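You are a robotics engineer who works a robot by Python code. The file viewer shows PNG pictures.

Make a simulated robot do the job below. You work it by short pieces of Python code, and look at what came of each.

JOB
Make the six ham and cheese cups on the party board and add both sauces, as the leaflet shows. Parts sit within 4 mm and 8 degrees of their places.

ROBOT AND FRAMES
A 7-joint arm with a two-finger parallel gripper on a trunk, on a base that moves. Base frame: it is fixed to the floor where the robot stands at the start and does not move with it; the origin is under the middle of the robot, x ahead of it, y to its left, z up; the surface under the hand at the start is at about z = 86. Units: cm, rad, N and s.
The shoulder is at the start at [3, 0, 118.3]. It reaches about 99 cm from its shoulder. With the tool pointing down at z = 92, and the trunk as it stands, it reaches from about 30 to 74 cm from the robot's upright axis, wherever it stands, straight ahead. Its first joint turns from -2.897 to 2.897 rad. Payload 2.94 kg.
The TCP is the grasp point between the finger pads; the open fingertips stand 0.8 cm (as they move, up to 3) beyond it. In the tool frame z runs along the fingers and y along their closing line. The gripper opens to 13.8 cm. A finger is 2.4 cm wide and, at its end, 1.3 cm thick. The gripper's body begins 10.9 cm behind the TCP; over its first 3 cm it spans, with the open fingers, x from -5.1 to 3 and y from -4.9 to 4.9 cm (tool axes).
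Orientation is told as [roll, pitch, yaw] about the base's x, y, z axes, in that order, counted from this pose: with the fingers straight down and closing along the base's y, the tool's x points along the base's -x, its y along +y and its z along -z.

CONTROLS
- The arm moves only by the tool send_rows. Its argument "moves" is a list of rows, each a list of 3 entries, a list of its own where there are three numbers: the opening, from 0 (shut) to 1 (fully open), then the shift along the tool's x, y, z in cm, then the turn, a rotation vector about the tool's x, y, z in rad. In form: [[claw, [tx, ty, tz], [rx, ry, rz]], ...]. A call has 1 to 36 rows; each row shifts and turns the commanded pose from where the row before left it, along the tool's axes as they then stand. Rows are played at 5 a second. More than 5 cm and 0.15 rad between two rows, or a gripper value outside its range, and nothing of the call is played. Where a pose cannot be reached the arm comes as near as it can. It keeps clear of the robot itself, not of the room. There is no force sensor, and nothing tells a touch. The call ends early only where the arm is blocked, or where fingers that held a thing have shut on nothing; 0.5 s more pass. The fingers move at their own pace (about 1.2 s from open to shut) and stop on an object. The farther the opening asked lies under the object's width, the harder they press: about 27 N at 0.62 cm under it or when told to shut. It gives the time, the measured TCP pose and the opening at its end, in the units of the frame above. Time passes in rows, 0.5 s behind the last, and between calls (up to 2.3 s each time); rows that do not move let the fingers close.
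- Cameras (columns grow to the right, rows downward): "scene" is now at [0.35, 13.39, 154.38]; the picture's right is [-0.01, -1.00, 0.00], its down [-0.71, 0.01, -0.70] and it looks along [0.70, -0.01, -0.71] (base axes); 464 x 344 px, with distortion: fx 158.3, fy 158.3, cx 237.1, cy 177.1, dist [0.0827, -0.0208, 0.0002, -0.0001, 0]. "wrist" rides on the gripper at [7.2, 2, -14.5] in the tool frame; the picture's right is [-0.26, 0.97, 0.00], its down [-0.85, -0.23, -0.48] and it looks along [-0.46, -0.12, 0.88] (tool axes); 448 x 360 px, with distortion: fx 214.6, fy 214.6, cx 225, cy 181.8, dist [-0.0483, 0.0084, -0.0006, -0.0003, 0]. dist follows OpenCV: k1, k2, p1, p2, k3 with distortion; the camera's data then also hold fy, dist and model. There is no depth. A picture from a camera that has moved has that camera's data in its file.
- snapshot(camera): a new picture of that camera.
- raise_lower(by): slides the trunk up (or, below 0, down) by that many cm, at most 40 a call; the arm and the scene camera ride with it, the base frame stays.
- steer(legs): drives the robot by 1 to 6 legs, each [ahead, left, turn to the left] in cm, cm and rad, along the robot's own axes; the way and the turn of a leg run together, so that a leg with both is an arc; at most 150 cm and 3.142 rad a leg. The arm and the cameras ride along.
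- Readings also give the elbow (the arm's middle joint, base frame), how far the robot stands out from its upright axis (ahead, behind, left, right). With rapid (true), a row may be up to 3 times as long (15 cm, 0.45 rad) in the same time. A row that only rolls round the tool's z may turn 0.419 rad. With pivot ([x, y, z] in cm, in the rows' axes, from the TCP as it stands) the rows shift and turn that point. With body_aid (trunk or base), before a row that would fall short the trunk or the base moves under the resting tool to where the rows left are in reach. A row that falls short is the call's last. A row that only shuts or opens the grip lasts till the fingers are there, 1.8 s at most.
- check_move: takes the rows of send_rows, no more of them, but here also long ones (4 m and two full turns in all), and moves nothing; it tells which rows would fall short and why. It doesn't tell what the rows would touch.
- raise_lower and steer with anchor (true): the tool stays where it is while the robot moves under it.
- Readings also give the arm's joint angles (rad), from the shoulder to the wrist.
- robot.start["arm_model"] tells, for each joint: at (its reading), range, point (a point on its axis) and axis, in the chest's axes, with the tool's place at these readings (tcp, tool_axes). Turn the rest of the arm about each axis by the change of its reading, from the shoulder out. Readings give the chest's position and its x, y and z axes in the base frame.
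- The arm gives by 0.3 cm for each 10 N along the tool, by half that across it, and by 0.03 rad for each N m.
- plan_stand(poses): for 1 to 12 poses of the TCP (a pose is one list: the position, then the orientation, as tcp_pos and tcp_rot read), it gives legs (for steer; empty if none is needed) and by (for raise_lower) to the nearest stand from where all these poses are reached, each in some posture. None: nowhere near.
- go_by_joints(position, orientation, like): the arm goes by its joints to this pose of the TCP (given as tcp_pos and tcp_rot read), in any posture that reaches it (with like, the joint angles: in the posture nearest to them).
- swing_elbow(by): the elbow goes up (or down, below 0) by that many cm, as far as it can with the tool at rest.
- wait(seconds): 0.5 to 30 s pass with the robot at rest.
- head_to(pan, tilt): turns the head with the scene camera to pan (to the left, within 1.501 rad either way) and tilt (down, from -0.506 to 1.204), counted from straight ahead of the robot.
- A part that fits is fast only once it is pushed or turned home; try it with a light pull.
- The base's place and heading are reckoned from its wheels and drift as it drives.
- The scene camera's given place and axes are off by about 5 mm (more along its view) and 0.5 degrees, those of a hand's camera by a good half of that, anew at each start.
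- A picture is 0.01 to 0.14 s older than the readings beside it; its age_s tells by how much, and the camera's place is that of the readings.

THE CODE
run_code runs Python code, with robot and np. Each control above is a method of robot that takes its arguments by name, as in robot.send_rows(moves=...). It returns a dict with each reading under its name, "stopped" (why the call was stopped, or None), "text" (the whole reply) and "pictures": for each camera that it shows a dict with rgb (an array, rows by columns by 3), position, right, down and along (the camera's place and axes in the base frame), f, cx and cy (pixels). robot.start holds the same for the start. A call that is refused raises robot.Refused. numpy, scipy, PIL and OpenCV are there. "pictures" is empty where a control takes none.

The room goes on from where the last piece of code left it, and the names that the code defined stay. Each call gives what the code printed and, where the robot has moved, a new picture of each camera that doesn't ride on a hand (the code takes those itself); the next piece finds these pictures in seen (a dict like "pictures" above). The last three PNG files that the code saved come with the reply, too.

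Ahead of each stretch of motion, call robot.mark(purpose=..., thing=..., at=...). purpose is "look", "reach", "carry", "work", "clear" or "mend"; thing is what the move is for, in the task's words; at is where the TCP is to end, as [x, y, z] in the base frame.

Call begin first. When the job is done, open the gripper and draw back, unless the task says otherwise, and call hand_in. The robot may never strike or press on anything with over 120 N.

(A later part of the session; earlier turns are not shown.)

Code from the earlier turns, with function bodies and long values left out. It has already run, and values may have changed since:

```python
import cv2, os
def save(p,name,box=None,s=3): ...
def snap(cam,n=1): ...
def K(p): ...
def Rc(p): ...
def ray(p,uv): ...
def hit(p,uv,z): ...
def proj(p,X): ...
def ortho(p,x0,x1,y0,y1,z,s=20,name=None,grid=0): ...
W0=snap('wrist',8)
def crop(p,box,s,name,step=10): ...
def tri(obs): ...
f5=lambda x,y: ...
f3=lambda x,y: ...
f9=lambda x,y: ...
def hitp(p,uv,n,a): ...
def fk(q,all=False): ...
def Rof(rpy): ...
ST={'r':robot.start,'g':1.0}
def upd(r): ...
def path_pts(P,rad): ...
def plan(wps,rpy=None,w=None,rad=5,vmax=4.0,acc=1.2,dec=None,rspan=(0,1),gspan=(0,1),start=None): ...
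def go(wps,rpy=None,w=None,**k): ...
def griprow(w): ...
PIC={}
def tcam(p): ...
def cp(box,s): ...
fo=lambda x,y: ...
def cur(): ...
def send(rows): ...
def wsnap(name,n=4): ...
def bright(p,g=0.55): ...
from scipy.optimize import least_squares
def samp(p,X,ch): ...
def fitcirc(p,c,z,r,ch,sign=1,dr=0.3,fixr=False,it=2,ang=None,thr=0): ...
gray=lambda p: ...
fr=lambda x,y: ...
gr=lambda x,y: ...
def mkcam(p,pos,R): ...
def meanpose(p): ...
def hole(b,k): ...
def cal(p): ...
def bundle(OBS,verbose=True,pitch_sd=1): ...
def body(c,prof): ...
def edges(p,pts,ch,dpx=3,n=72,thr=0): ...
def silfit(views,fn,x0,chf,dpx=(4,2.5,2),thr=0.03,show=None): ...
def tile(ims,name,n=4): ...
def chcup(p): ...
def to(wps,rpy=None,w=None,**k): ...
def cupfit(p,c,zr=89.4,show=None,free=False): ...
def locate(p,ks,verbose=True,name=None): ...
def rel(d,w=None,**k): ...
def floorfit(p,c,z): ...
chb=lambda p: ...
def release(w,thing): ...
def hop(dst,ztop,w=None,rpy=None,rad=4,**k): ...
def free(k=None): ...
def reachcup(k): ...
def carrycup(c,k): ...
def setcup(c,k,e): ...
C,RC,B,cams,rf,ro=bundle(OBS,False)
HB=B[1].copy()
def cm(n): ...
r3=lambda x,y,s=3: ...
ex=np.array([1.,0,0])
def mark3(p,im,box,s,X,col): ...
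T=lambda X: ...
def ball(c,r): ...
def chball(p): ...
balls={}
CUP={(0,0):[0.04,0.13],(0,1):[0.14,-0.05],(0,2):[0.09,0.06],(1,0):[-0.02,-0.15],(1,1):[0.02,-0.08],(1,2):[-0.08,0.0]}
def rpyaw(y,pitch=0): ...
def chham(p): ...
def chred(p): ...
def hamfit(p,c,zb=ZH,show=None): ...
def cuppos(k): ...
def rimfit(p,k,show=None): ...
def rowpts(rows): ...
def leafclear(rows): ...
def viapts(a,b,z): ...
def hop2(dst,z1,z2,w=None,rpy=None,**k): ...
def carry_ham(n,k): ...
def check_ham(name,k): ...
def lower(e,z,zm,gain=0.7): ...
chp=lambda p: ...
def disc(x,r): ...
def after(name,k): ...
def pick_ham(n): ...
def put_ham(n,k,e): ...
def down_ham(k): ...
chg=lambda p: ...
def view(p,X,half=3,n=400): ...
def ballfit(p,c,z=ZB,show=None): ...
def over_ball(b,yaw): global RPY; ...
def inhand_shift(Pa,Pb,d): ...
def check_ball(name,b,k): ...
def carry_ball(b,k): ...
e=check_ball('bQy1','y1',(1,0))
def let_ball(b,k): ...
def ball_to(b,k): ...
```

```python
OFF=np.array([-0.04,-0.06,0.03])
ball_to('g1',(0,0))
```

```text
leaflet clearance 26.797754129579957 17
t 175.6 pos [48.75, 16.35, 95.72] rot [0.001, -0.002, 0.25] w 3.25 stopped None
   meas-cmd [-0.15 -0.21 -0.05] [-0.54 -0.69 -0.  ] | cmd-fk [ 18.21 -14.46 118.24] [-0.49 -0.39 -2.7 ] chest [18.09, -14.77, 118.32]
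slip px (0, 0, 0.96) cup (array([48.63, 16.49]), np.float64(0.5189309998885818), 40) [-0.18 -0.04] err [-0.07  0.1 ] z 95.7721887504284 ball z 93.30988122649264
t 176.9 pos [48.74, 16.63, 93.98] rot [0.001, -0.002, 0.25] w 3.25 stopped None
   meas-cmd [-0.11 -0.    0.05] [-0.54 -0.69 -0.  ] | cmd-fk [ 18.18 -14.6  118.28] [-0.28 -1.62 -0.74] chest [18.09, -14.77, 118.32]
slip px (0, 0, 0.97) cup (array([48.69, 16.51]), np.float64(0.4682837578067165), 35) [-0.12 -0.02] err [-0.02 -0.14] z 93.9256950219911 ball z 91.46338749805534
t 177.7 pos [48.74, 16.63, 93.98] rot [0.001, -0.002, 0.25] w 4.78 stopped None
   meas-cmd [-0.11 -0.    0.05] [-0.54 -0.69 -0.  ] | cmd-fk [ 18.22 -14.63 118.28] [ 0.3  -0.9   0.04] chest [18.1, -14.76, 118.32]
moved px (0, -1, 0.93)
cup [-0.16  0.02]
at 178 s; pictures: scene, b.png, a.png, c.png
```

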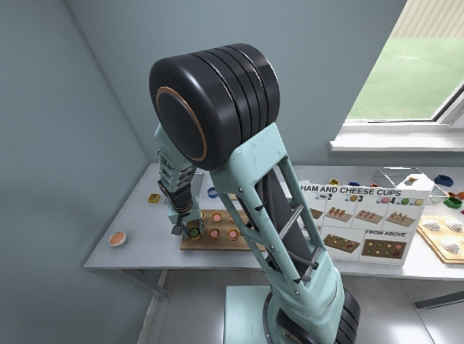

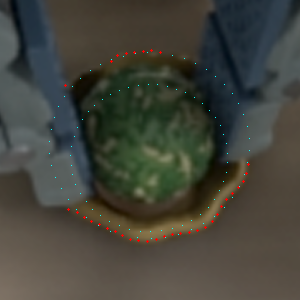

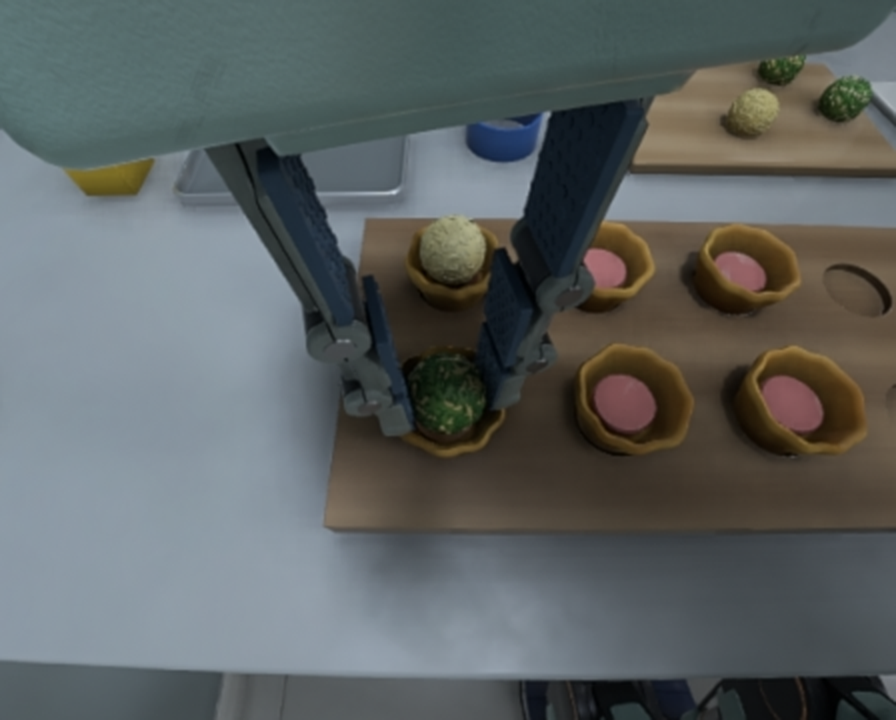

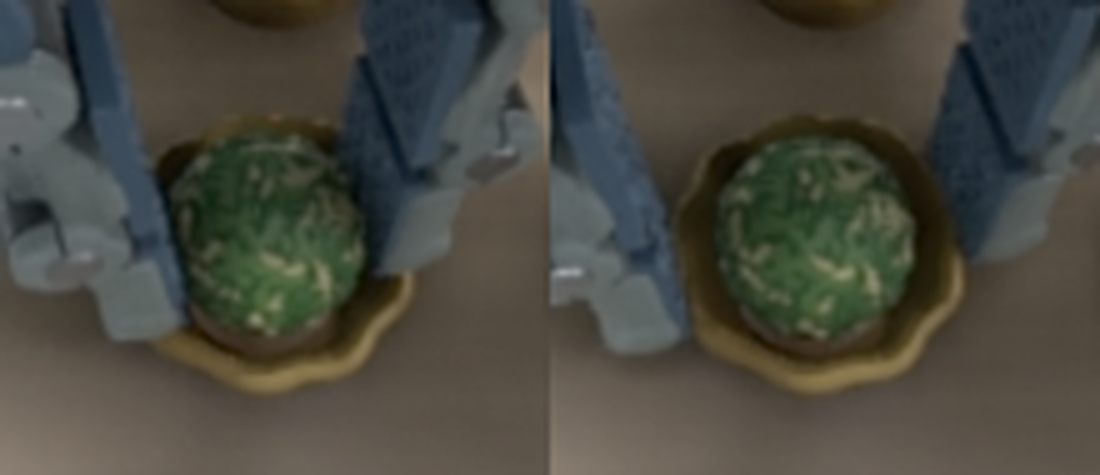

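```python
OFF=np.array([-0.06,-0.07,0.05])
over_ball('y2',0.25)
ball_to('y2',(0,1))
sh=[]
for k,vs in [((1,2),'hR5 bPg1 bPy2'),((1,1),'hR4 bPy2 bRy2'),((0,2),'hR6 bPg1 bQy2')]:
    for v in vs.split():
        print(k,v,silfit([cm(v)],lambda x:disc([x[0],x[1],90,x[2],x[3]],x[4]),[*cuppos(k),0,0,1.38],chg,show=sh)[0]-[*rimfit(cm(v),k)[0],0,0,0])
tile(sh,'b.png',3)
```

```text
leaflet clearance 22.256957395442484 16
t 181.3 pos [73.03, -7.69, 94.42] rot [0.001, -0.002, 0.25] w 4.78 stopped None
   meas-cmd [-0.29 -0.08 -0.13] [-0.54 -0.69 -0.  ] | cmd-fk [ 18.28 -14.61 118.35] [ 0.36 -0.46 -0.14] chest [18.09, -14.77, 118.33]
(array([73.13, -7.78,  1.75]), np.float64(0.3391157193156893), 72) [-0.01 -0.04]
t 182.8 pos [73.31, -7.81, 91.02] rot [0.001, -0.002, 0.25] w 4.78 stopped None
   meas-cmd [-0.   -0.17 -0.01] [-0.54 -0.69 -0.  ] | cmd-fk [ 18.21 -14.56 118.22] [-0.47 -2.37 -1.2 ] chest [18.1, -14.76, 118.33]
(array([73.27, -7.84,  1.74]), np.float64(0.4094826944693608), 72) [-0.01 -0.02] [73.28 -7.82 91.03]
t 183.4 pos [73.31, -7.81, 91.02] rot [0.001, -0.002, 0.25] w 3.23 stopped None
   meas-cmd [-0.   -0.17 -0.01] [-0.54 -0.69 -0.  ] | cmd-fk [ 18.26 -14.55 118.32] [-0.96 -0.43 -1.2 ] chest [18.09, -14.76, 118.33]
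(array([73.28, -7.86,  1.73]), np.float64(0.6335389862217937), 69) [ 0.01 -0.05] [73.28 -7.82 91.03]
leaflet clearance 21.675948800447866 15
t 186.8 pos [48.54, 8.39, 95.73] rot [0.001, -0.002, 0.25] w 3.23 stopped None
   meas-cmd [-0.17 -0.05 -0.02] [-0.54 -0.69 -0.  ] | cmd-fk [ 18.29 -14.67 118.24] [-0.07  0.54 -3.03] chest [18.09, -14.76, 118.33]
slip px (0, 0, 0.56) cup (array([48.56,  8.18]), np.float64(0.5459635158602225), 35) [-0.15 -0.17] err [-0.05 -0.14] z 95.7157725530167 ball z 93.36815910030566
t 188.1 pos [48.52, 8.14, 93.94] rot [0.001, -0.002, 0.25] w 3.23 stopped None
   meas-cmd [-0.16 -0.19 -0.  ] [-0.54 -0.69 -0.  ] | cmd-fk [ 18.33 -14.59 118.34] [-0.86  1.18  0.88] chest [18.09, -14.76, 118.33]
slip px (0, 0, 0.57) cup (array([48.6 ,  8.24]), np.float64(0.4827598303554055), 29) [-0.11 -0.11] err [-0.02  0.1 ] z 93.87214479379807 ball z 91.52453134108703
t 188.9 pos [48.51, 8.14, 93.94] rot [0.001, -0.002, 0.25] w 4.83 stopped None
   meas-cmd [-0.17 -0.19 -0.  ] [-0.54 -0.69 -0.  ] | cmd-fk [ 18.33 -14.59 118.34] [-0.86  1.18  0.88] chest [18.09, -14.76, 118.33]
moved px (1, -1, 0.47)
cup [-0.11 -0.15]
(1, 2) hR5 [-0.09  0.06 -0.14 -0.04  1.37]
(1, 2) bPg1 [-0.02  0.1   0.04  0.03  1.41]
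(1, 2) bPy2 [-0.12  0.39 -0.21  0.19  1.6 ]
(1, 1) hR4 [-0.08 -0.11 -0.07 -0.02  1.38]
(1, 1) bPy2 [-0.01  0.   -0.01  0.04  1.4 ]
(1, 1) bRy2 [ 0.01 -0.    0.01  0.06  1.44]
(0, 2) hR6 [ 0.08 -0.01 -0.01 -0.02  1.38]
(0, 2) bPg1 [ 0.08  0.1  -0.05  0.02  1.4 ]
(0, 2) bQy2 [ 0.14  0.05 -0.03  0.    1.38]
at 189 s; pictures: scene, a.png, c.png, b.png
```

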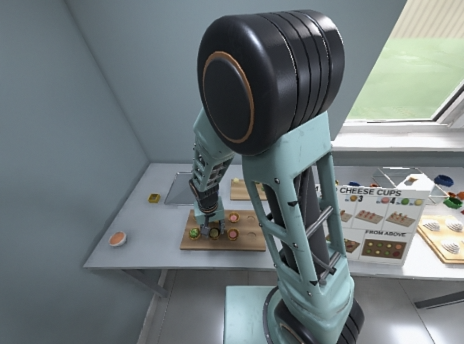

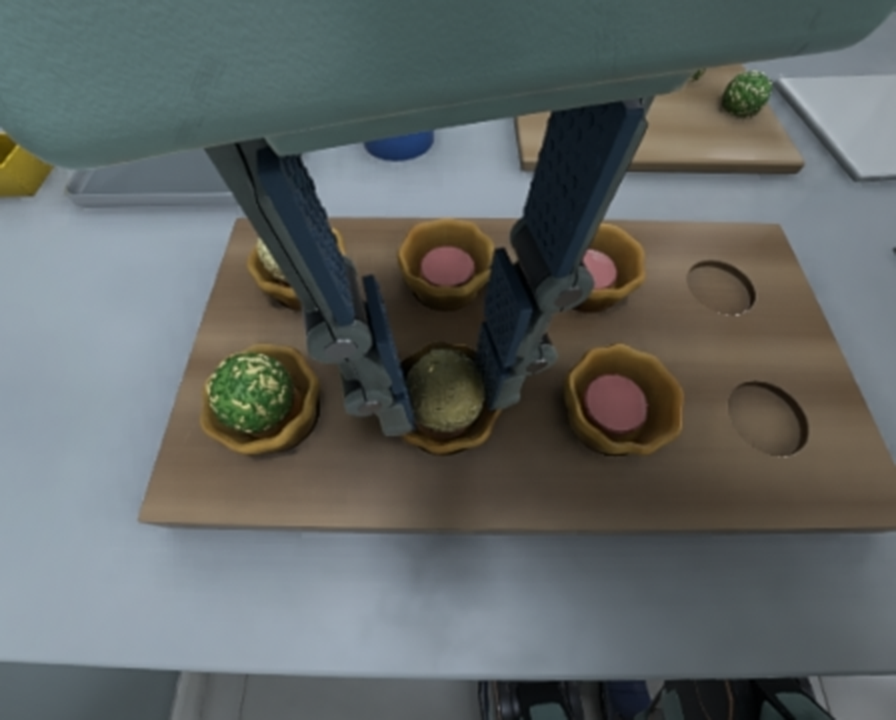

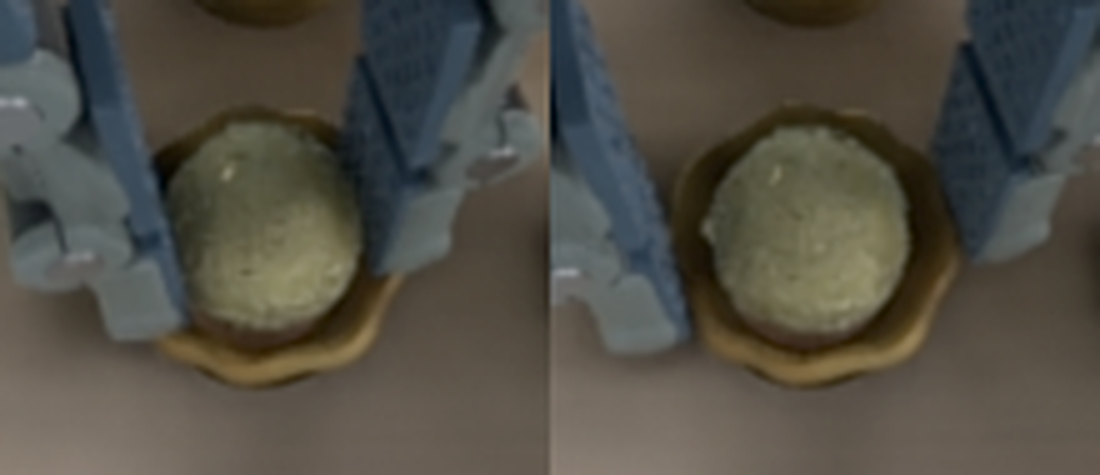

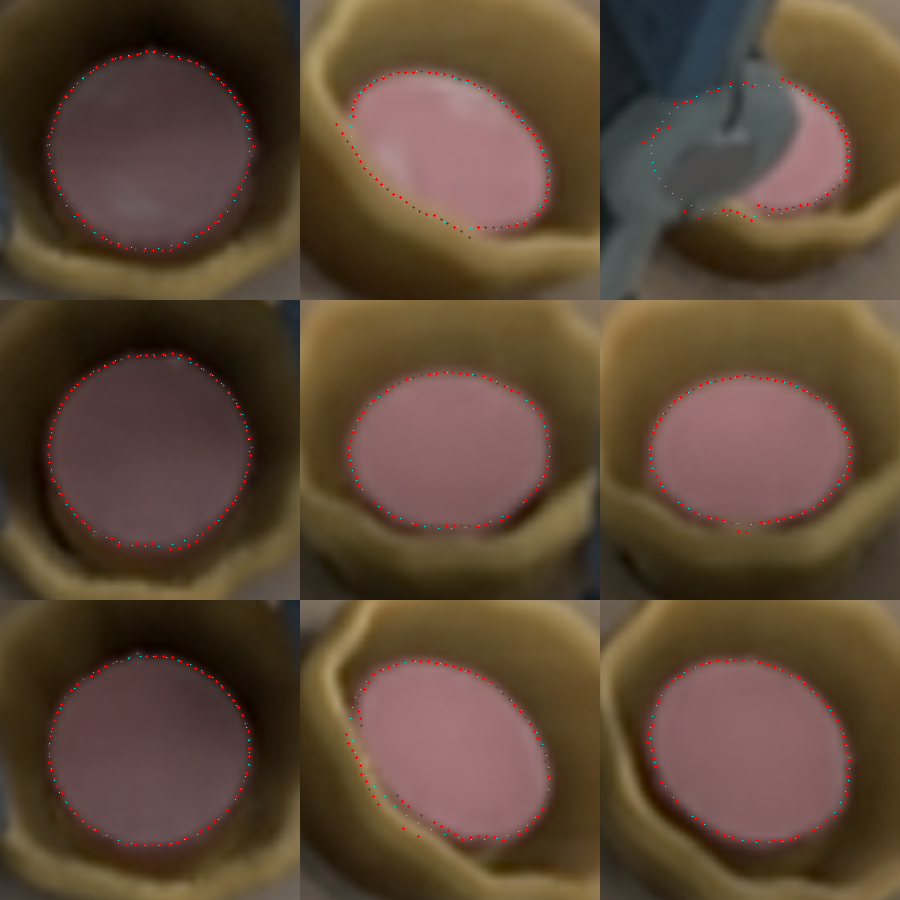

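```python
OFF=np.array([-0.12,-0.1,0.0])
for k in ('g2','g3'):
    f=ballfit(cm('bFy2'),balls[k]); g=ballfit(cm('bHg1'),balls[k]); print(k,f,g,balls[k]); balls[k][:2]=g[0][:2]
over_ball('g3',0.25)
ball_to('g3',(1,1))
for v in ('bPg3','bQg3'):
    k=(1,2); print(k,v,silfit([cm(v)],lambda x:disc([x[0],x[1],90,x[2],x[3]],x[4]),[*cuppos(k),0,0,1.38],chg)[0]-[*rimfit(cm(v),k)[0],0,0,0])
```

```text
g2 (array([ 80.83, -13.31,   1.66]), np.float64(0.7984453799600999), 49) (array([ 80.6 , -13.23,   1.65]), np.float64(0.342774039757586), 69) [ 80.67 -13.14  88.69   1.57]
g3 (array([ 75.28, -16.46,   1.63]), np.float64(0.29525658643505537), 70) (array([ 75.36, -16.43,   1.69]), np.float64(0.4248824706180372), 68) [ 75.43 -16.35  88.66   1.59]
leaflet clearance 17.21493598055268 17
t 192.8 pos [75.39, -16.45, 94.54] rot [0.001, 0.0, 0.25] w 4.83 stopped None
   meas-cmd [-0.09 -0.12 -0.06] [-1.03  1.25 -0.  ] | cmd-fk [ 18.42 -14.51 118.37] [-0.15  2.38 -2.02] chest [18.09, -14.76, 118.35]
(array([ 75.49, -16.48,   1.64]), np.float64(0.4751827483552393), 70) [ 0.1 -0. ]
t 194.3 pos [75.43, -16.51, 91.02] rot [0.001, 0.0, 0.25] w 4.83 stopped None
   meas-cmd [-0.14 -0.18 -0.06] [-1.03  1.25 -0.  ] | cmd-fk [ 18.37 -14.67 118.3 ] [-0.4   1.81 -2.25] chest [18.09, -14.77, 118.35]
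(array([ 75.34, -16.62,   1.65]), np.float64(0.5449412557839395), 64) [-0.04 -0.14] [ 75.39 -16.48  91.03]
t 195.4 pos [75.44, -16.5, 91.02] rot [0.001, -0.002, 0.25] w 3.21 stopped None
   meas-cmd [-0.13 -0.17 -0.06] [-0.54 -0.69 -0.  ] | cmd-fk [ 18.37 -14.67 118.3 ] [-0.4   1.81 -2.25] chest [18.1, -14.76, 118.35]
(array([ 75.32, -16.53,   1.63]), np.float64(0.6968063698760858), 71) [-0.08 -0.06] [ 75.4  -16.47  91.03]
leaflet clearance 18.60933654037441 16
t 198.9 pos [56.71, 8.22, 95.77] rot [0.001, 0.0, 0.25] w 3.21 stopped None
   meas-cmd [-0.06 -0.04 -0.03] [-1.03  1.25 -0.  ] | cmd-fk [ 18.29 -14.74 118.24] [-1.16  1.33  0.43] chest [18.1, -14.76, 118.29]
slip px (0, 0, 0.96) cup (array([56.58,  8.04]), np.float64(0.5461791417170332), 35) [-0.01 -0.08] err [-0.02 -0.19] z 95.77017048896741 ball z 93.41928296129893
t 200.3 pos [56.61, 8.13, 93.93] rot [0.001, -0.002, 0.25] w 3.21 stopped None
   meas-cmd [-0.14  0.01 -0.03] [-0.54 -0.69 -0.  ] | cmd-fk [ 18.24 -14.75 118.24] [ 0.56 -1.14  0.27] chest [18.09, -14.76, 118.29]
slip px (0, 0, 0.97) cup (array([56.51,  8.1 ]), np.float64(0.7663878270411413), 30) [-0.08 -0.02] err [-0.04 -0.02] z 93.87911921948894 ball z 91.52823169182047
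t 201.1 pos [56.61, 8.13, 93.92] rot [0.001, -0.002, 0.25] w 4.84 stopped None
   meas-cmd [-0.14  0.01 -0.04] [-0.54 -0.69 -0.  ] | cmd-fk [ 18.21 -14.71 118.24] [ 0.56 -1.14 -0.73] chest [18.1, -14.76, 118.29]
moved px (-1, -1, 0.91)
cup [-0.09 -0.03]
(1, 2) bPg3 [ 0.02  0.08 -0.03 -0.01  1.39]
(1, 2) bQg3 [ 0.01  0.09 -0.01 -0.01  1.39]
at 201 s; pictures: scene, b.png, a.png, c.png
```

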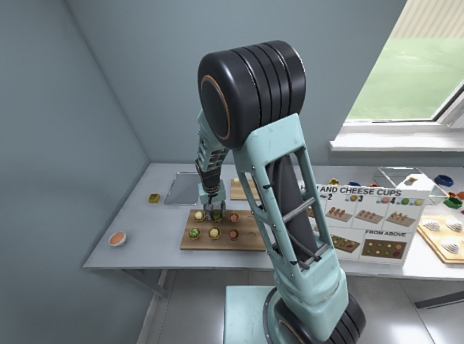

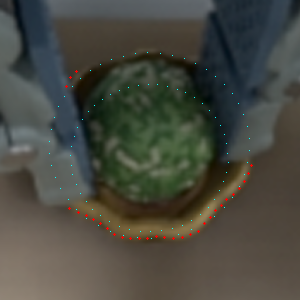

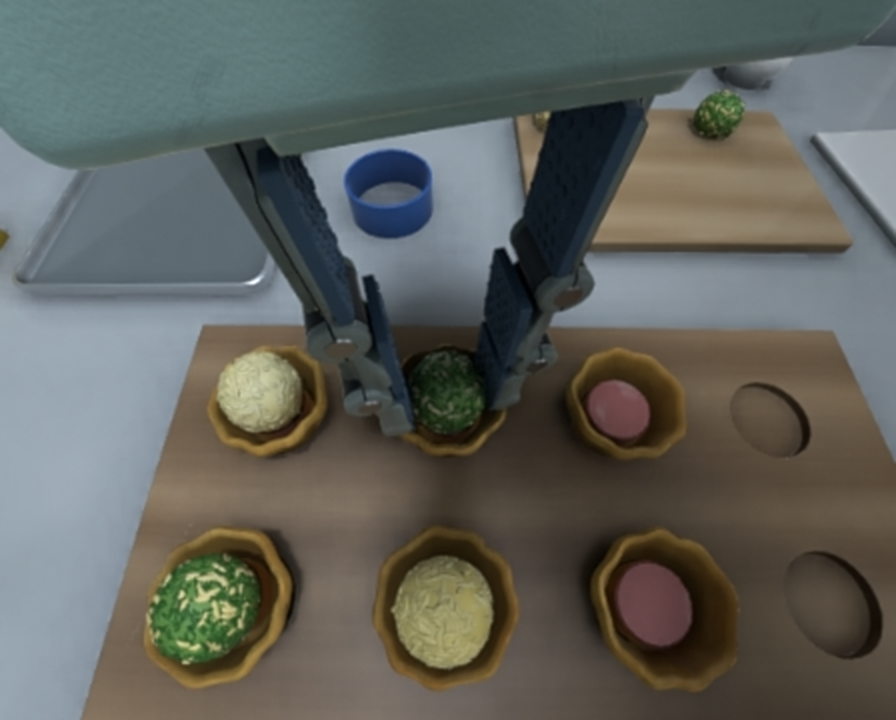

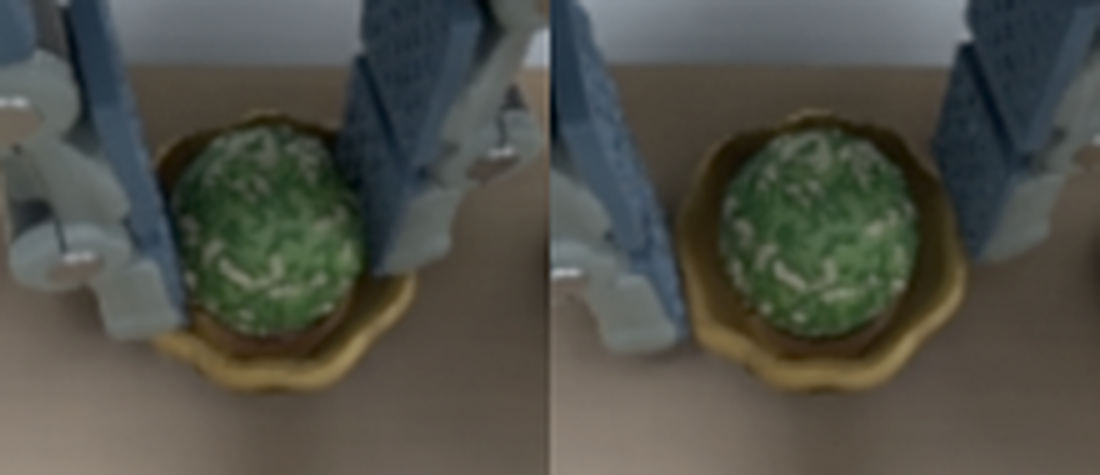

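```python
OFF=np.array([-0.11,-0.08,-0.04])
over_ball('g2',0.25)
ball_to('g2',(0,2))
```

```text
leaflet clearance 22.938295642000472 16
t 204.6 pos [80.66, -13.35, 94.71] rot [0.001, 0.0, 0.25] w 4.84 stopped None
   meas-cmd [-0.05 -0.2   0.07] [-1.03  1.25 -0.  ] | cmd-fk [ 18.23 -14.52 118.25] [ 0.34  2.66 -1.88] chest [18.09, -14.76, 118.3]
(array([ 80.64, -13.35,   1.64]), np.float64(0.4232586925959936), 72) [-0.02 -0.04]
t 206.2 pos [80.55, -13.27, 91.06] rot [0.001, 0.0, 0.25] w 4.84 stopped None
   meas-cmd [-0.14 -0.09 -0.06] [-1.03  1.25 -0.  ] | cmd-fk [ 18.39 -14.68 118.27] [ 0.75  3.03 -0.53] chest [18.09, -14.76, 118.29]
(array([ 80.66, -13.34,   1.64]), np.float64(0.5045954456326722), 68) [ 0.12 -0.14] [ 80.54 -13.2   91.13]
t 207.3 pos [80.55, -13.27, 91.04] rot [0.001, 0.0, 0.25] w 3.22 stopped None
   meas-cmd [-0.14 -0.09 -0.08] [-1.03  1.25 -0.  ] | cmd-fk [ 18.34 -14.67 118.27] [ 0.58  1.04 -2.53] chest [18.1, -14.76, 118.29]
(array([ 80.6 , -13.22,   1.63]), np.float64(0.6009203342214846), 67) [ 0.06 -0.03] [ 80.54 -13.2   91.1 ]
leaflet clearance 18.240785623620837 17
t 211.2 pos [48.37, 0.56, 95.82] rot [0.001, 0.0, 0.25] w 3.22 stopped None
   meas-cmd [-0.12  0.06 -0.02] [-1.03  1.25 -0.  ] | cmd-fk [ 18.2  -14.73 118.2 ] [ 0.23  0.17 -1.96] chest [18.09, -14.77, 118.29]
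slip px (0, 0, 0.97) cup (array([48.27,  0.39]), np.float64(0.550485892944721), 39) [-0.19 -0.07] err [-0.15 -0.19] z 95.85701502674448 ball z 93.43210510648711
t 212.6 pos [48.39, 0.27, 93.98] rot [0.001, 0.0, 0.25] w 3.22 stopped None
   meas-cmd [ 0.01 -0.09  0.02] [-1.03  1.25 -0.  ] | cmd-fk [ 18.12 -14.66 118.27] [-0.6   0.61 -2.32] chest [18.11, -14.76, 118.29]
slip px (0, 0, 0.97) cup (array([48.38,  0.27]), np.float64(0.6230593946121505), 30) [-0.08 -0.18] err [-0.12 -0.07] z 93.93498811757269 ball z 91.51007819731532
t 213.1 pos [48.4, 0.27, 93.98] rot [0.001, 0.0, 0.25] w 4.84 stopped None
   meas-cmd [ 0.02 -0.09  0.02] [-1.03  1.25 -0.  ] | cmd-fk [ 18.08 -14.71 118.23] [ 0.23  1.02 -4.1 ] chest [18.09, -14.76, 118.29]
moved px (-1, -1, 0.82)
cup [-0.06 -0.19]
at 213 s; pictures: scene, b.png, a.png, c.png
```

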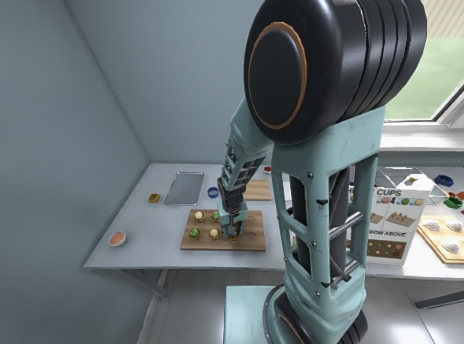

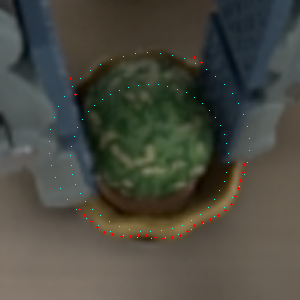

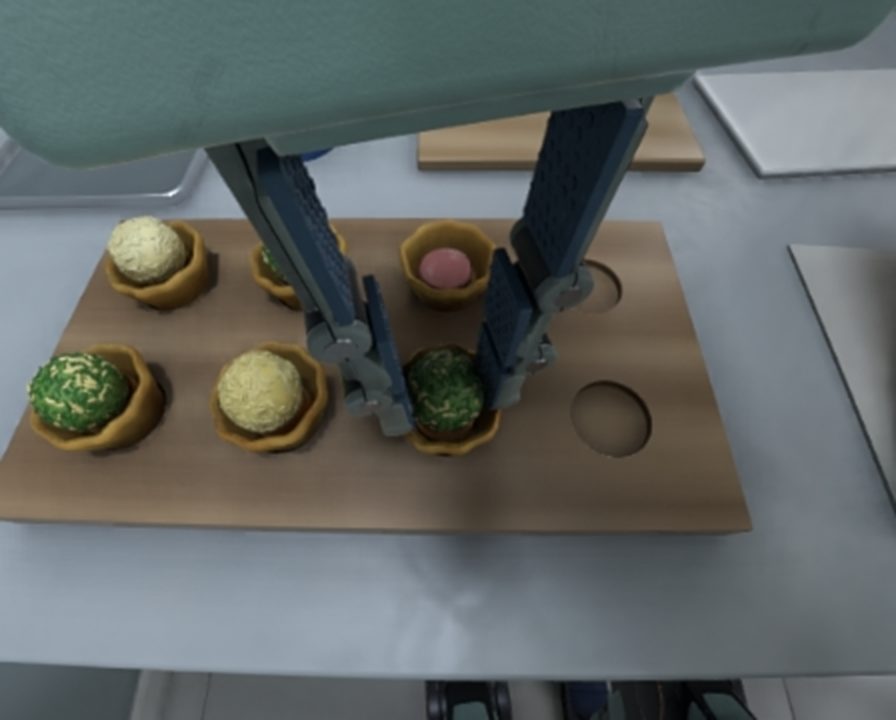

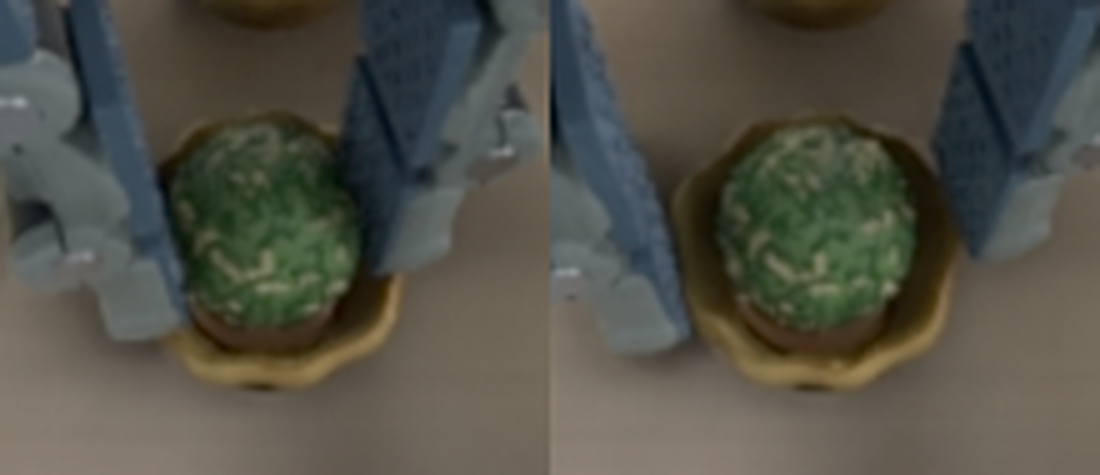

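```python
balls['y3'][:2]=[81.15,-0.8]
over_ball('y3',0.25)
ball_to('y3',(1,2))
ims=[]
for n in ['W4','bHg1','bFg2','bHg2','bFg3','bHy3','hF2','hH2']:
    im,el=view(cm(n),[90.5,-20.45,88.2],4); print(n,el); ims.append(im)
tile(ims,'b.png',4)
```

```text
leaflet clearance 23.07723201242984 16
t 216.6 pos [81.17, -0.76, 94.54] rot [0.002, 0.0, 0.25] w 4.84 stopped None
   meas-cmd [-0.09 -0.04 -0.1 ] [-0.06  1.49  0.  ] | cmd-fk [ 18.12 -14.69 118.28] [ 0.69  1.25 -2.4 ] chest [18.1, -14.76, 118.3]
(array([81.13, -0.84,  1.75]), np.float64(0.2992524819230269), 72) [-0.12 -0.11]
t 218.1 pos [81.1, -0.82, 91.05] rot [0.002, -0.002, 0.25] w 4.84 stopped None
   meas-cmd [-0.06 -0.01 -0.07] [ 0.43 -0.44  0.  ] | cmd-fk [ 18.23 -14.61 118.26] [ 0.65  1.37 -1.73] chest [18.09, -14.77, 118.3]
(array([81.1 , -0.86,  1.72]), np.float64(0.41287413340064205), 72) [ 0.04 -0.01] [81.06 -0.86 91.03]
t 219.2 pos [81.11, -0.81, 91.04] rot [0.002, -0.002, 0.25] w 3.19 stopped None
   meas-cmd [-0.05  0.   -0.08] [ 0.43 -0.44  0.  ] | cmd-fk [ 18.23 -14.61 118.26] [ 0.65  1.37 -1.73] chest [18.09, -14.76, 118.3]
(array([81.12, -0.77,  1.76]), np.float64(0.5515691708761921), 66) [0.05 0.08] [81.07 -0.85 91.02]
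leaflet clearance 23.21852764000841 14
t 222.3 pos [56.17, 0.11, 95.76] rot [0.002, -0.002, 0.25] w 3.19 stopped None
   meas-cmd [-0.22 -0.15 -0.08] [ 0.43 -0.44  0.  ] | cmd-fk [ 18.26 -14.5  118.37] [-0.79  2.12 -2.72] chest [18.11, -14.76, 118.35]
slip px (0, 0, 0.83) cup (array([56.19,  0.1 ]), np.float64(0.40493264468038603), 36) [-0.1  -0.09] err [-0.05  0.01] z 95.75153679521694 ball z 93.40832870979222
t 223.6 pos [56.23, 0.26, 93.98] rot [0.002, -0.002, 0.25] w 3.19 stopped None
   meas-cmd [-0.12 -0.01 -0.03] [ 0.43 -0.44  0.  ] | cmd-fk [ 18.23 -14.64 118.28] [0.87 0.52 0.68] chest [18.09, -14.77, 118.35]
slip px (0, 0, 0.82) cup (array([56.17,  0.21]), np.float64(0.5383041668081603), 29) [-0.12  0.02] err [-0.06 -0.05] z 93.9690543316515 ball z 91.62584624622679
t 224.4 pos [56.28, -0.08, 93.99] rot [0.002, -0.002, 0.25] w 4.82 stopped None
   meas-cmd [-0.07 -0.35 -0.02] [ 0.43 -0.44  0.  ] | cmd-fk [ 18.25 -14.55 118.3 ] [0.49 1.43 0.63] chest [18.1, -14.76, 118.35]
moved px (1, -2, 0.5)
cup [-0.1  -0.17]
W4 22.847971704408828
bHg1 35.562019195996726
bFg2 48.12323152399998
bHg2 42.4860151720208
bFg3 42.15333740240369
bHy3 33.5403300623121
hF2 51.6861560158288
hH2 48.260245794700474
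at 224 s; pictures: scene, a.png, c.png, b.png
```

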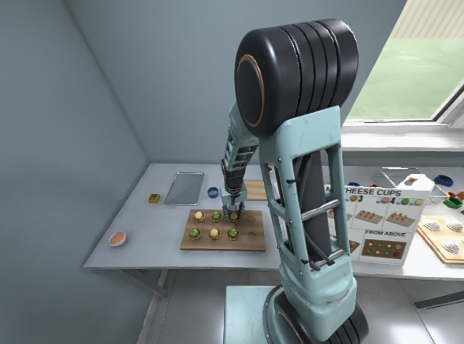

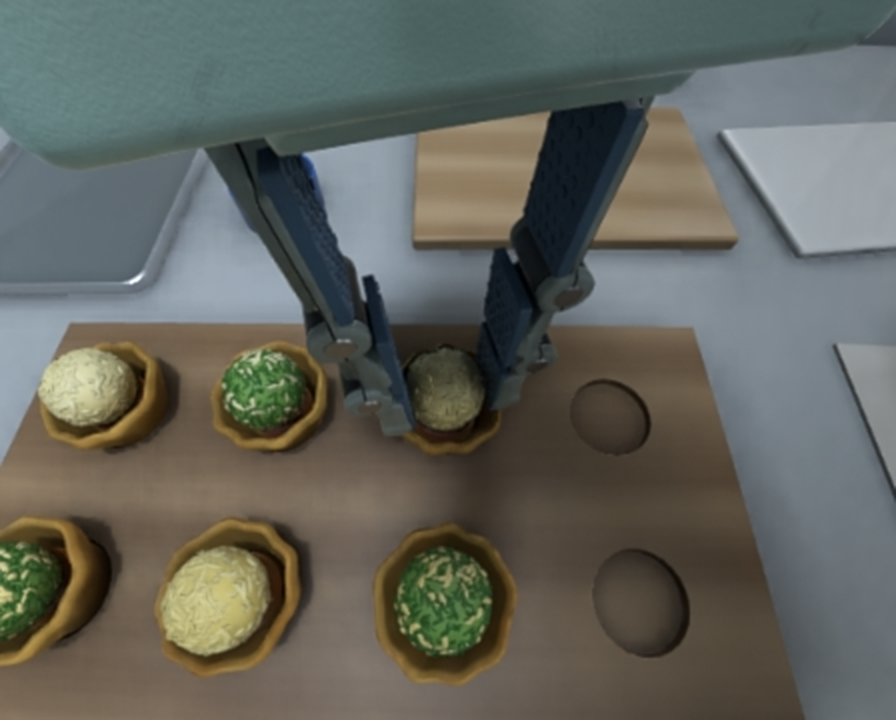

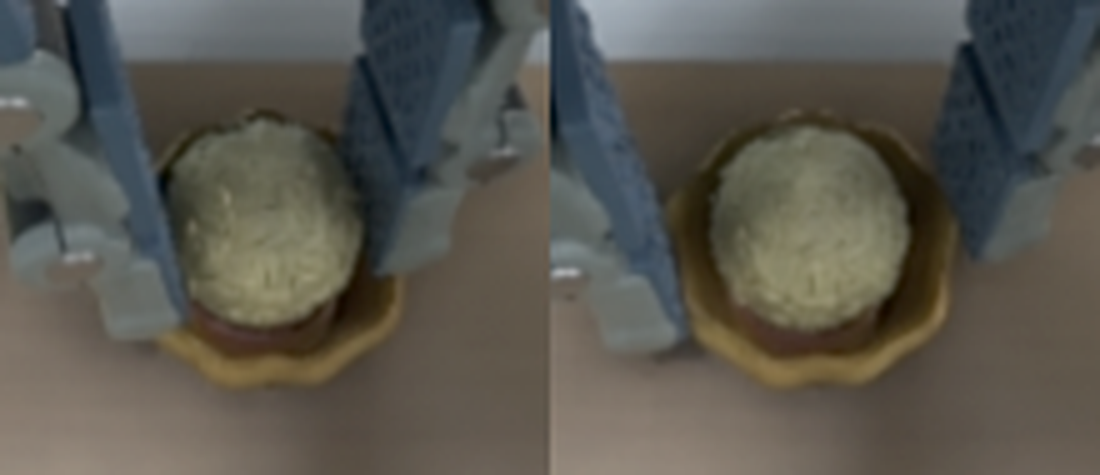

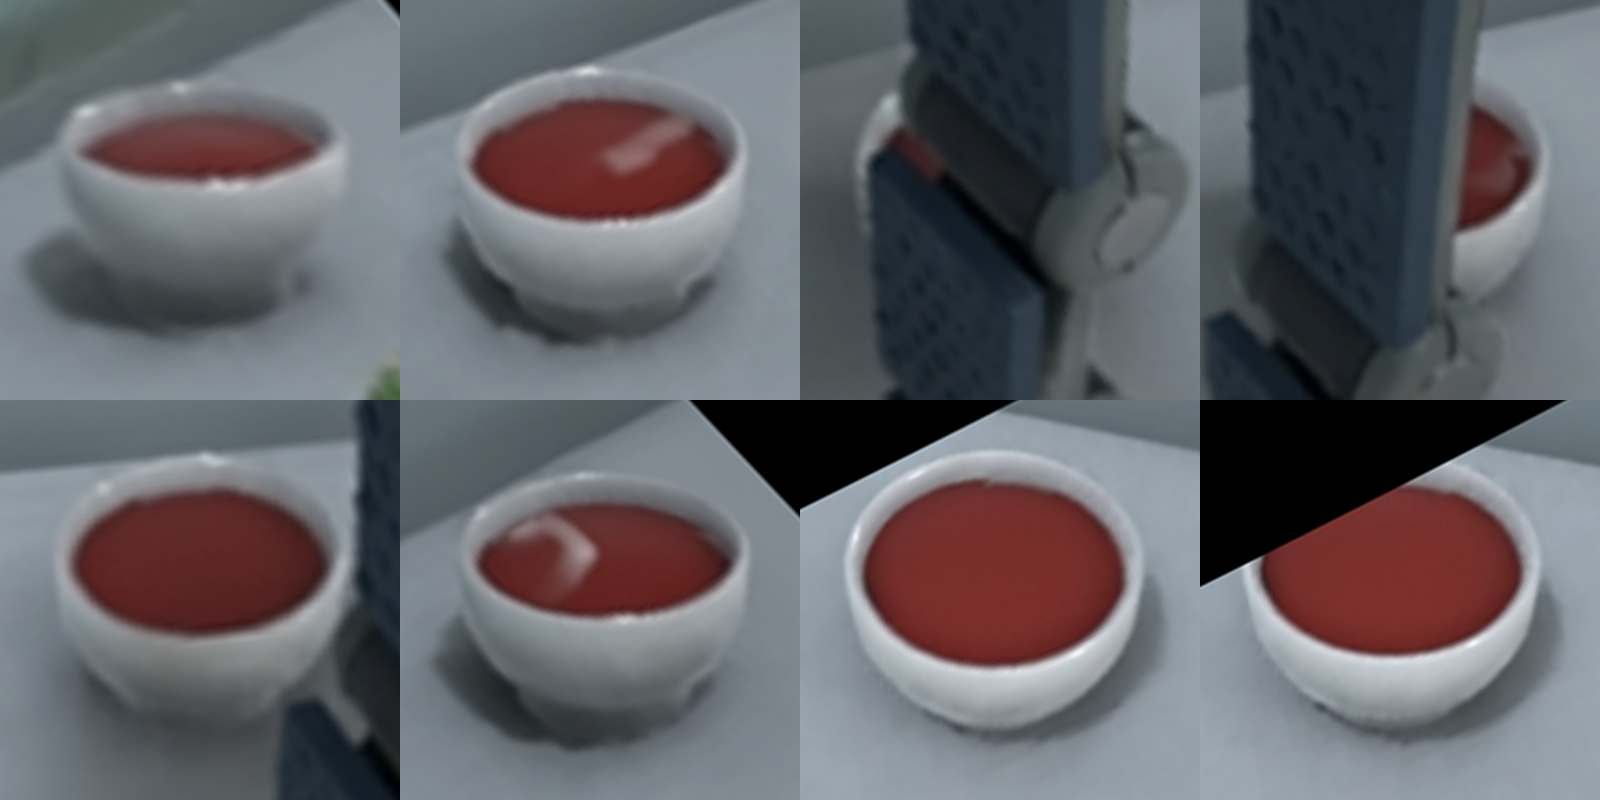

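```python
sh=[]
chs=lambda p:(p['rgb'][...,0].astype(float)-p['rgb'][...,2])/(p['rgb'].astype(float).mean(2)+30)
f=silfit([cm(n) for n in('bHg1','bFg1','bFg3','hF2')],lambda x:body(x[:3],[(0,x[3])]),[90.5,-20.45,89.2,2.45],chs,show=sh); print(f)
red=f[0][:3]
ims=[]
for n in ['bHg1','bFg3','bHy3','hF2']:
    p=cm(n); X=np.array([90.5,-20.45,88.2]); im,el=view(p,X,4); im=im.copy()
    d=X-p['position']; D=np.linalg.norm(d); d/=D; r_=np.cross(d,[0,0,1]); r_/=np.linalg.norm(r_); u=np.cross(r_,d)
    Q=body([red[0],red[1],0],[(89.55,2.8),(86.4,1.8)])-p['position']; Q=Q/(Q@d)[:,None]*D
    for q in Q: cv2.circle(im,(int(200+50*q@r_),int(200-50*q@u)),1,(0,255,0),-1)
    ims.append(im)
tile(ims,'a.png',4); tile(sh,'b.png')
print('knuckle',hitp(mkcam(W0,C,RC),(333,182),ex,ex*1.2))
print('wall',hit(cm('bHg1'),r3(800,156,2),86.4),hit(cm('bHg1'),r3(450,148,2),86.4))
TILT=-0.12
zt=Rof([0,TILT,0])[:,2]
gp=np.array([red[0],red[1],89.5])-1.25*zt; print(gp)
rows=hop2(gp+[0,0,3.3],100.5,98,7.2,rpyaw(0,TILT),rspan=(.15,.8),gspan=(.2,.6))
print(robot.check_move(moves=rows)['text'])
h=hole(HB,(0,3)); Rp=Rof(rpyaw(-1.4,TILT)); pp=np.array([h[0],h[1],91.07])-1.25*Rp[:,2]
st=(gp+[0,0,3.3],Rof(rpyaw(0,TILT)))
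rows2=plan([gp+[0,0,8],pp+[0,0,7],pp],rpyaw(-1.4,TILT),start=st,vmax=4.9,acc=3)
print(len(rows),len(rows2)); print(robot.check_move(moves=rows+rows2)['text'])
```

```text
(array([ 90.13, -20.23,  89.58,   2.2 ]), np.float64(0.5981406246363008), 267)
knuckle [ 1.2   5.56 -5.59]
wall [ 97.06 -30.68  86.4 ] [97.84 -6.17 86.4 ]
[ 89.98 -20.23  90.74]
leaflet clearance 19.4621351922429 17
every row is in reach
17 13
every row is in reach
at 224 s; pictures: scene, a.png, b.png
```

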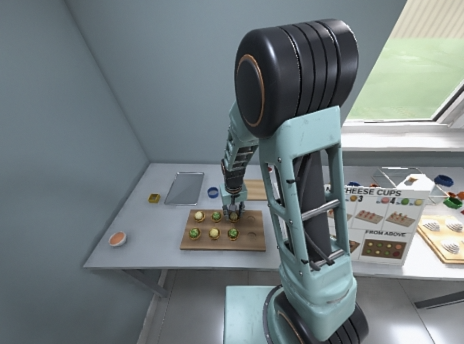

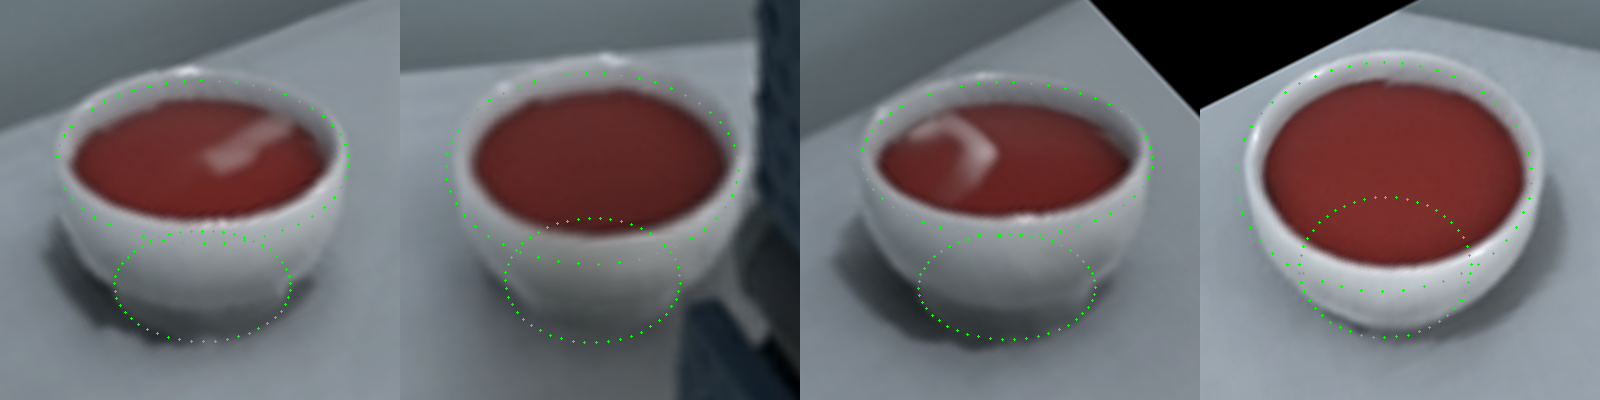

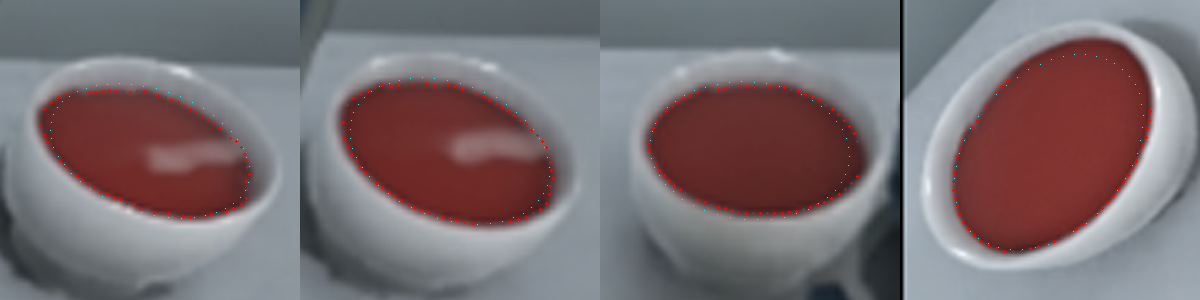

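```python
def sauce_edges(p,c,zs): return edges(p,body([c[0],c[1],zs+.15],[(0,2.35)]),chs(p),7,90,0.02)[0]
def sres(p,E,c,zs,rs,zr,ri):
    return np.maximum(np.linalg.norm(hit(p,E,zs)[:,:2]-c,axis=1)-rs,np.linalg.norm(hit(p,E,zr)[:,:2]-c,axis=1)-ri)
V=[cm(n) for n in('bHg1','bFg1','bFg3','hF2','bFy3','bHy3')]; EE=[sauce_edges(p,red,89.4) for p in V]
s=least_squares(lambda x:np.concatenate([sres(p,E,x[:2],*x[2:]) for p,E in zip(V,EE)]+[[(x[5]-2.6)*5]]),[90.2,-20.4,89.3,2.45,89.9,2.6],loss='cauchy',f_scale=.06); print(s.x,np.median(abs(s.fun)))
red=s.x[:2]; ZS,RS,ZR,RI=s.x[2:]
assert np.linalg.norm(red-[90.2,-20.4])<.4 and abs(ZR-89.9)<.35
gp=np.array([red[0],red[1],89.7])-1.25*zt; print(gp)
robot.mark(purpose='reach',thing='red sauce',at=gp.round(2).tolist())
RPY=rpyaw(0,TILT)
send(hop2(gp+[0,0,3.3],100.5,98.5,7.2,rspan=(.15,.8),gspan=(.2,.6),dec=0.55))
P=wsnap('sF1',8); save(P['rgb'][::-1,::-1],'a.png',None,2)
def bowlfit(p,c,dz=0):
    E=sauce_edges(p,c,ZS+dz)
    s=least_squares(lambda x:sres(p,E,x[:2],ZS+dz,RS+x[2],ZR+dz,RI+x[2]),[c[0],c[1],0],loss='cauchy',f_scale=.05); return s.x,np.median(abs(s.fun)),len(E)
def grippt(P): t,R=meanpose(P); return t+1.25*R[:,2]
print(bowlfit(cal(P),red),grippt(P))
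```

```text
[ 90.38 -20.37  89.05   2.48  89.63   2.49] 0.03787717682673453
[ 90.23 -20.37  90.94]
leaflet clearance 19.45777950569778 18
t 228.4 pos [90.25, -20.43, 94.28] rot [0.004, -0.12, 0.002] w 7.2 stopped None
   meas-cmd [-0.09 -0.14 -0.  ] [1.97 1.   2.48] | cmd-fk [ 18.39 -14.63 118.31] [1.29 2.12 0.94] chest [18.09, -14.77, 118.29]
(array([ 90.41, -20.43,   0.01]), np.float64(0.014315411832454883), 90) [ 90.37 -20.39  93.02]
at 228 s; pictures: scene, a.png
```

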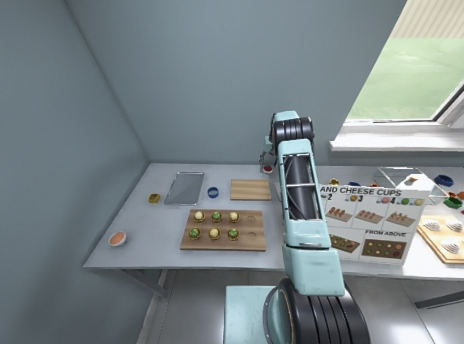

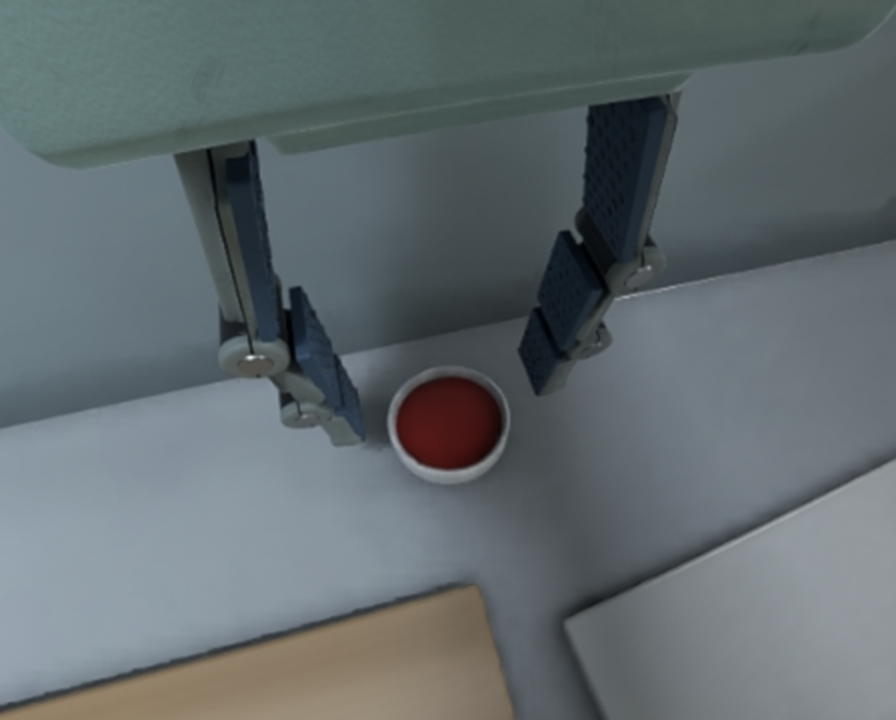

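```python
def grab_bowl(n,c):
    P=PIC['sF%d'%n]; f=bowlfit(cal(P),c); g=grippt(P); e=(f[0][:2]-g[:2])*.85; dz=89.5-g[2]; p0=cur()[0]
    send(plan([p0+[e[0],e[1],dz*.3],p0+[e[0],e[1],dz]],acc=0.55,rad=0.5))
    P=wsnap('sG%d'%n); f=bowlfit(cal(P),f[0]); g=grippt(P); print(f,g)
    assert np.abs(f[0][:2]-g[:2]).max()<.3
    send([griprow(5.1)])
    P=wsnap('sH%d'%n,8); f=bowlfit(cal(P),f[0]); g=grippt(P); print(f,g)
    t,R=meanpose(P); ST['bt']=R.T@(np.r_[f[0][:2],ZS]-t)
    save(P['rgb'][::-1,::-1],'a.png',None,2)
grab_bowl(1,red)
```

```text
t 229.9 pos [90.28, -20.42, 90.62] rot [0.004, -0.12, 0.002] w 7.2 stopped None
   meas-cmd [-0.1  -0.1  -0.14] [1.97 1.   2.48] | cmd-fk [ 18.39 -14.57 118.35] [2.03 1.55 0.73] chest [18.1, -14.76, 118.29]
(array([ 90.38, -20.43,   0.02]), np.float64(0.01673310245441506), 90) [ 90.38 -20.45  89.45]
t 231.1 pos [90.28, -20.41, 90.65] rot [0.004, -0.122, 0.002] w 5.6 stopped None
   meas-cmd [-0.1  -0.09 -0.11] [ 1.97 -1.    2.48] | cmd-fk [ 18.3  -14.58 118.18] [ 1.95 -1.43  0.91] chest [18.1, -14.76, 118.29]
(array([ 90.38, -20.41,   0.03]), np.float64(0.017917132459730256), 90) [ 90.39 -20.43  89.48]
at 231 s; pictures: scene, a.png
```

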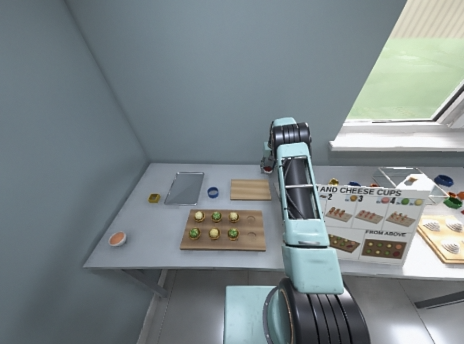

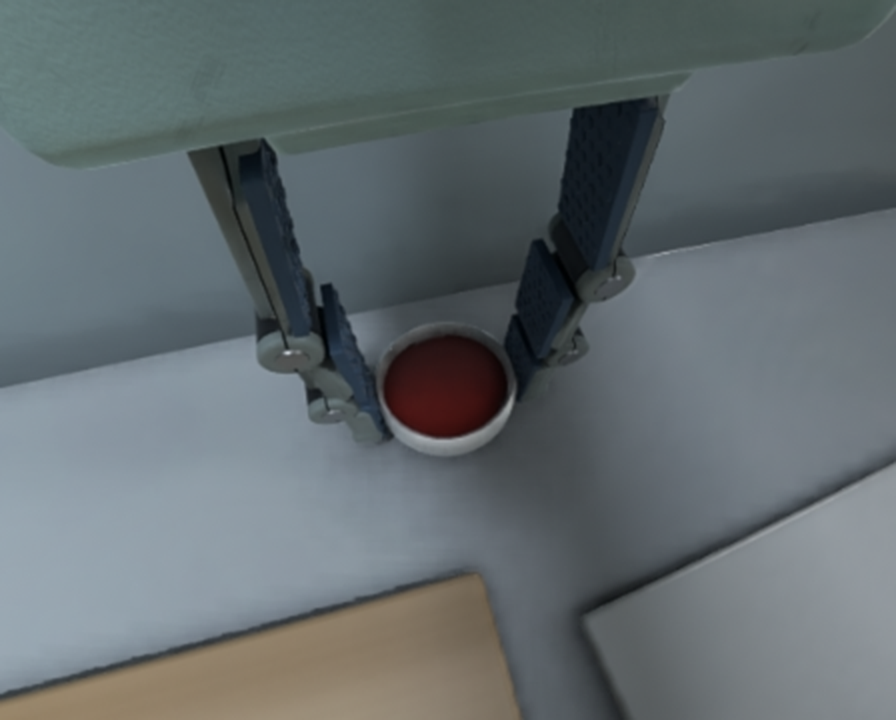

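```python
ss=[locate(cm(n),[(0,3),(1,3)],False) for n in('bPy3','bQy3','bRy3','bPg3','bQg3','bQy2','hQ5','hQ6','hQ4')]; print(np.array(ss)[:,:2].T)
SB=np.median(ss,0)[:2]
def check_bowl(name,k,refs,hs):
    P=wsnap(name,8); p=cal(P); t,R=meanpose(P); c=t+R@ST['bt']; f=bowlfit(p,c,c[2]-ZS)
    print('bowl',f,'slip',f[0][:2]-c[:2],'rise',c[2]-ZS)
    for q in refs: print('   cup',q,rimfit(p,q)[0]-cuppos(q))
    s=locate(p,hs)
    print('hole - bowl (no shift)',hole(HB,k)[:2]-f[0][:2])
    save(P['rgb'][::-1,::-1],'a.png',None,2)
    return hole(HB,k)[:2]+s[:2]-f[0][:2],c[2]-ZS
def bowl_tcp(k,rise):
    return np.r_[hole(HB,k)[:2]+SB,ZS+rise]-Rof(RPY)@ST['bt']
RPY=rpyaw(-1.4,TILT)
robot.mark(purpose='carry',thing='red sauce',at=bowl_tcp((0,3),1.6).round(2).tolist())
rows=hop2(bowl_tcp((0,3),3.4),97.5,98.5,rspan=(.12,.8),vmax=3,acc=0.6,dec=0.5)
ck=robot.check_move(moves=rows)['text']; print(ck); assert 'every row' in ck
send(rows)
e,rise=check_bowl('sP1',(0,3),[(0,2),(1,2)],[(1,3)]); print(e)
```

```text
[[-0.05 -0.07 -0.06  0.03 -0.04 -0.04 -0.    0.    0.  ]
 [-0.07  0.05 -0.1  -0.02  0.04 -0.11  0.05  0.    0.  ]]
leaflet clearance 12.334344597374168 23
every row is in reach
t 236.0 pos [47.86, -7.43, 94.22] rot [0.0, -0.117, -1.396] w 5.6 stopped None
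   meas-cmd [-0.33 -0.03  0.06] [0.95 1.51 4.  ] | cmd-fk [ 18.41 -14.71 118.26] [1.99 2.58 1.79] chest [18.1, -14.76, 118.36]
bowl (array([47.89, -7.62,  0.02]), np.float64(0.014034455230192533), 90) slip [-0.   -0.04] rise 3.455723565843911
   cup (0, 2) [-0.02 -0.01]
   cup (1, 2) [-0.04  0.02]
   hole (1, 3) [-0.    0.04] 1.94 0.010 87 True
hole - bowl (no shift) [0.27 0.  ]
[0.27 0.04]
at 236 s; pictures: scene, a.png
```

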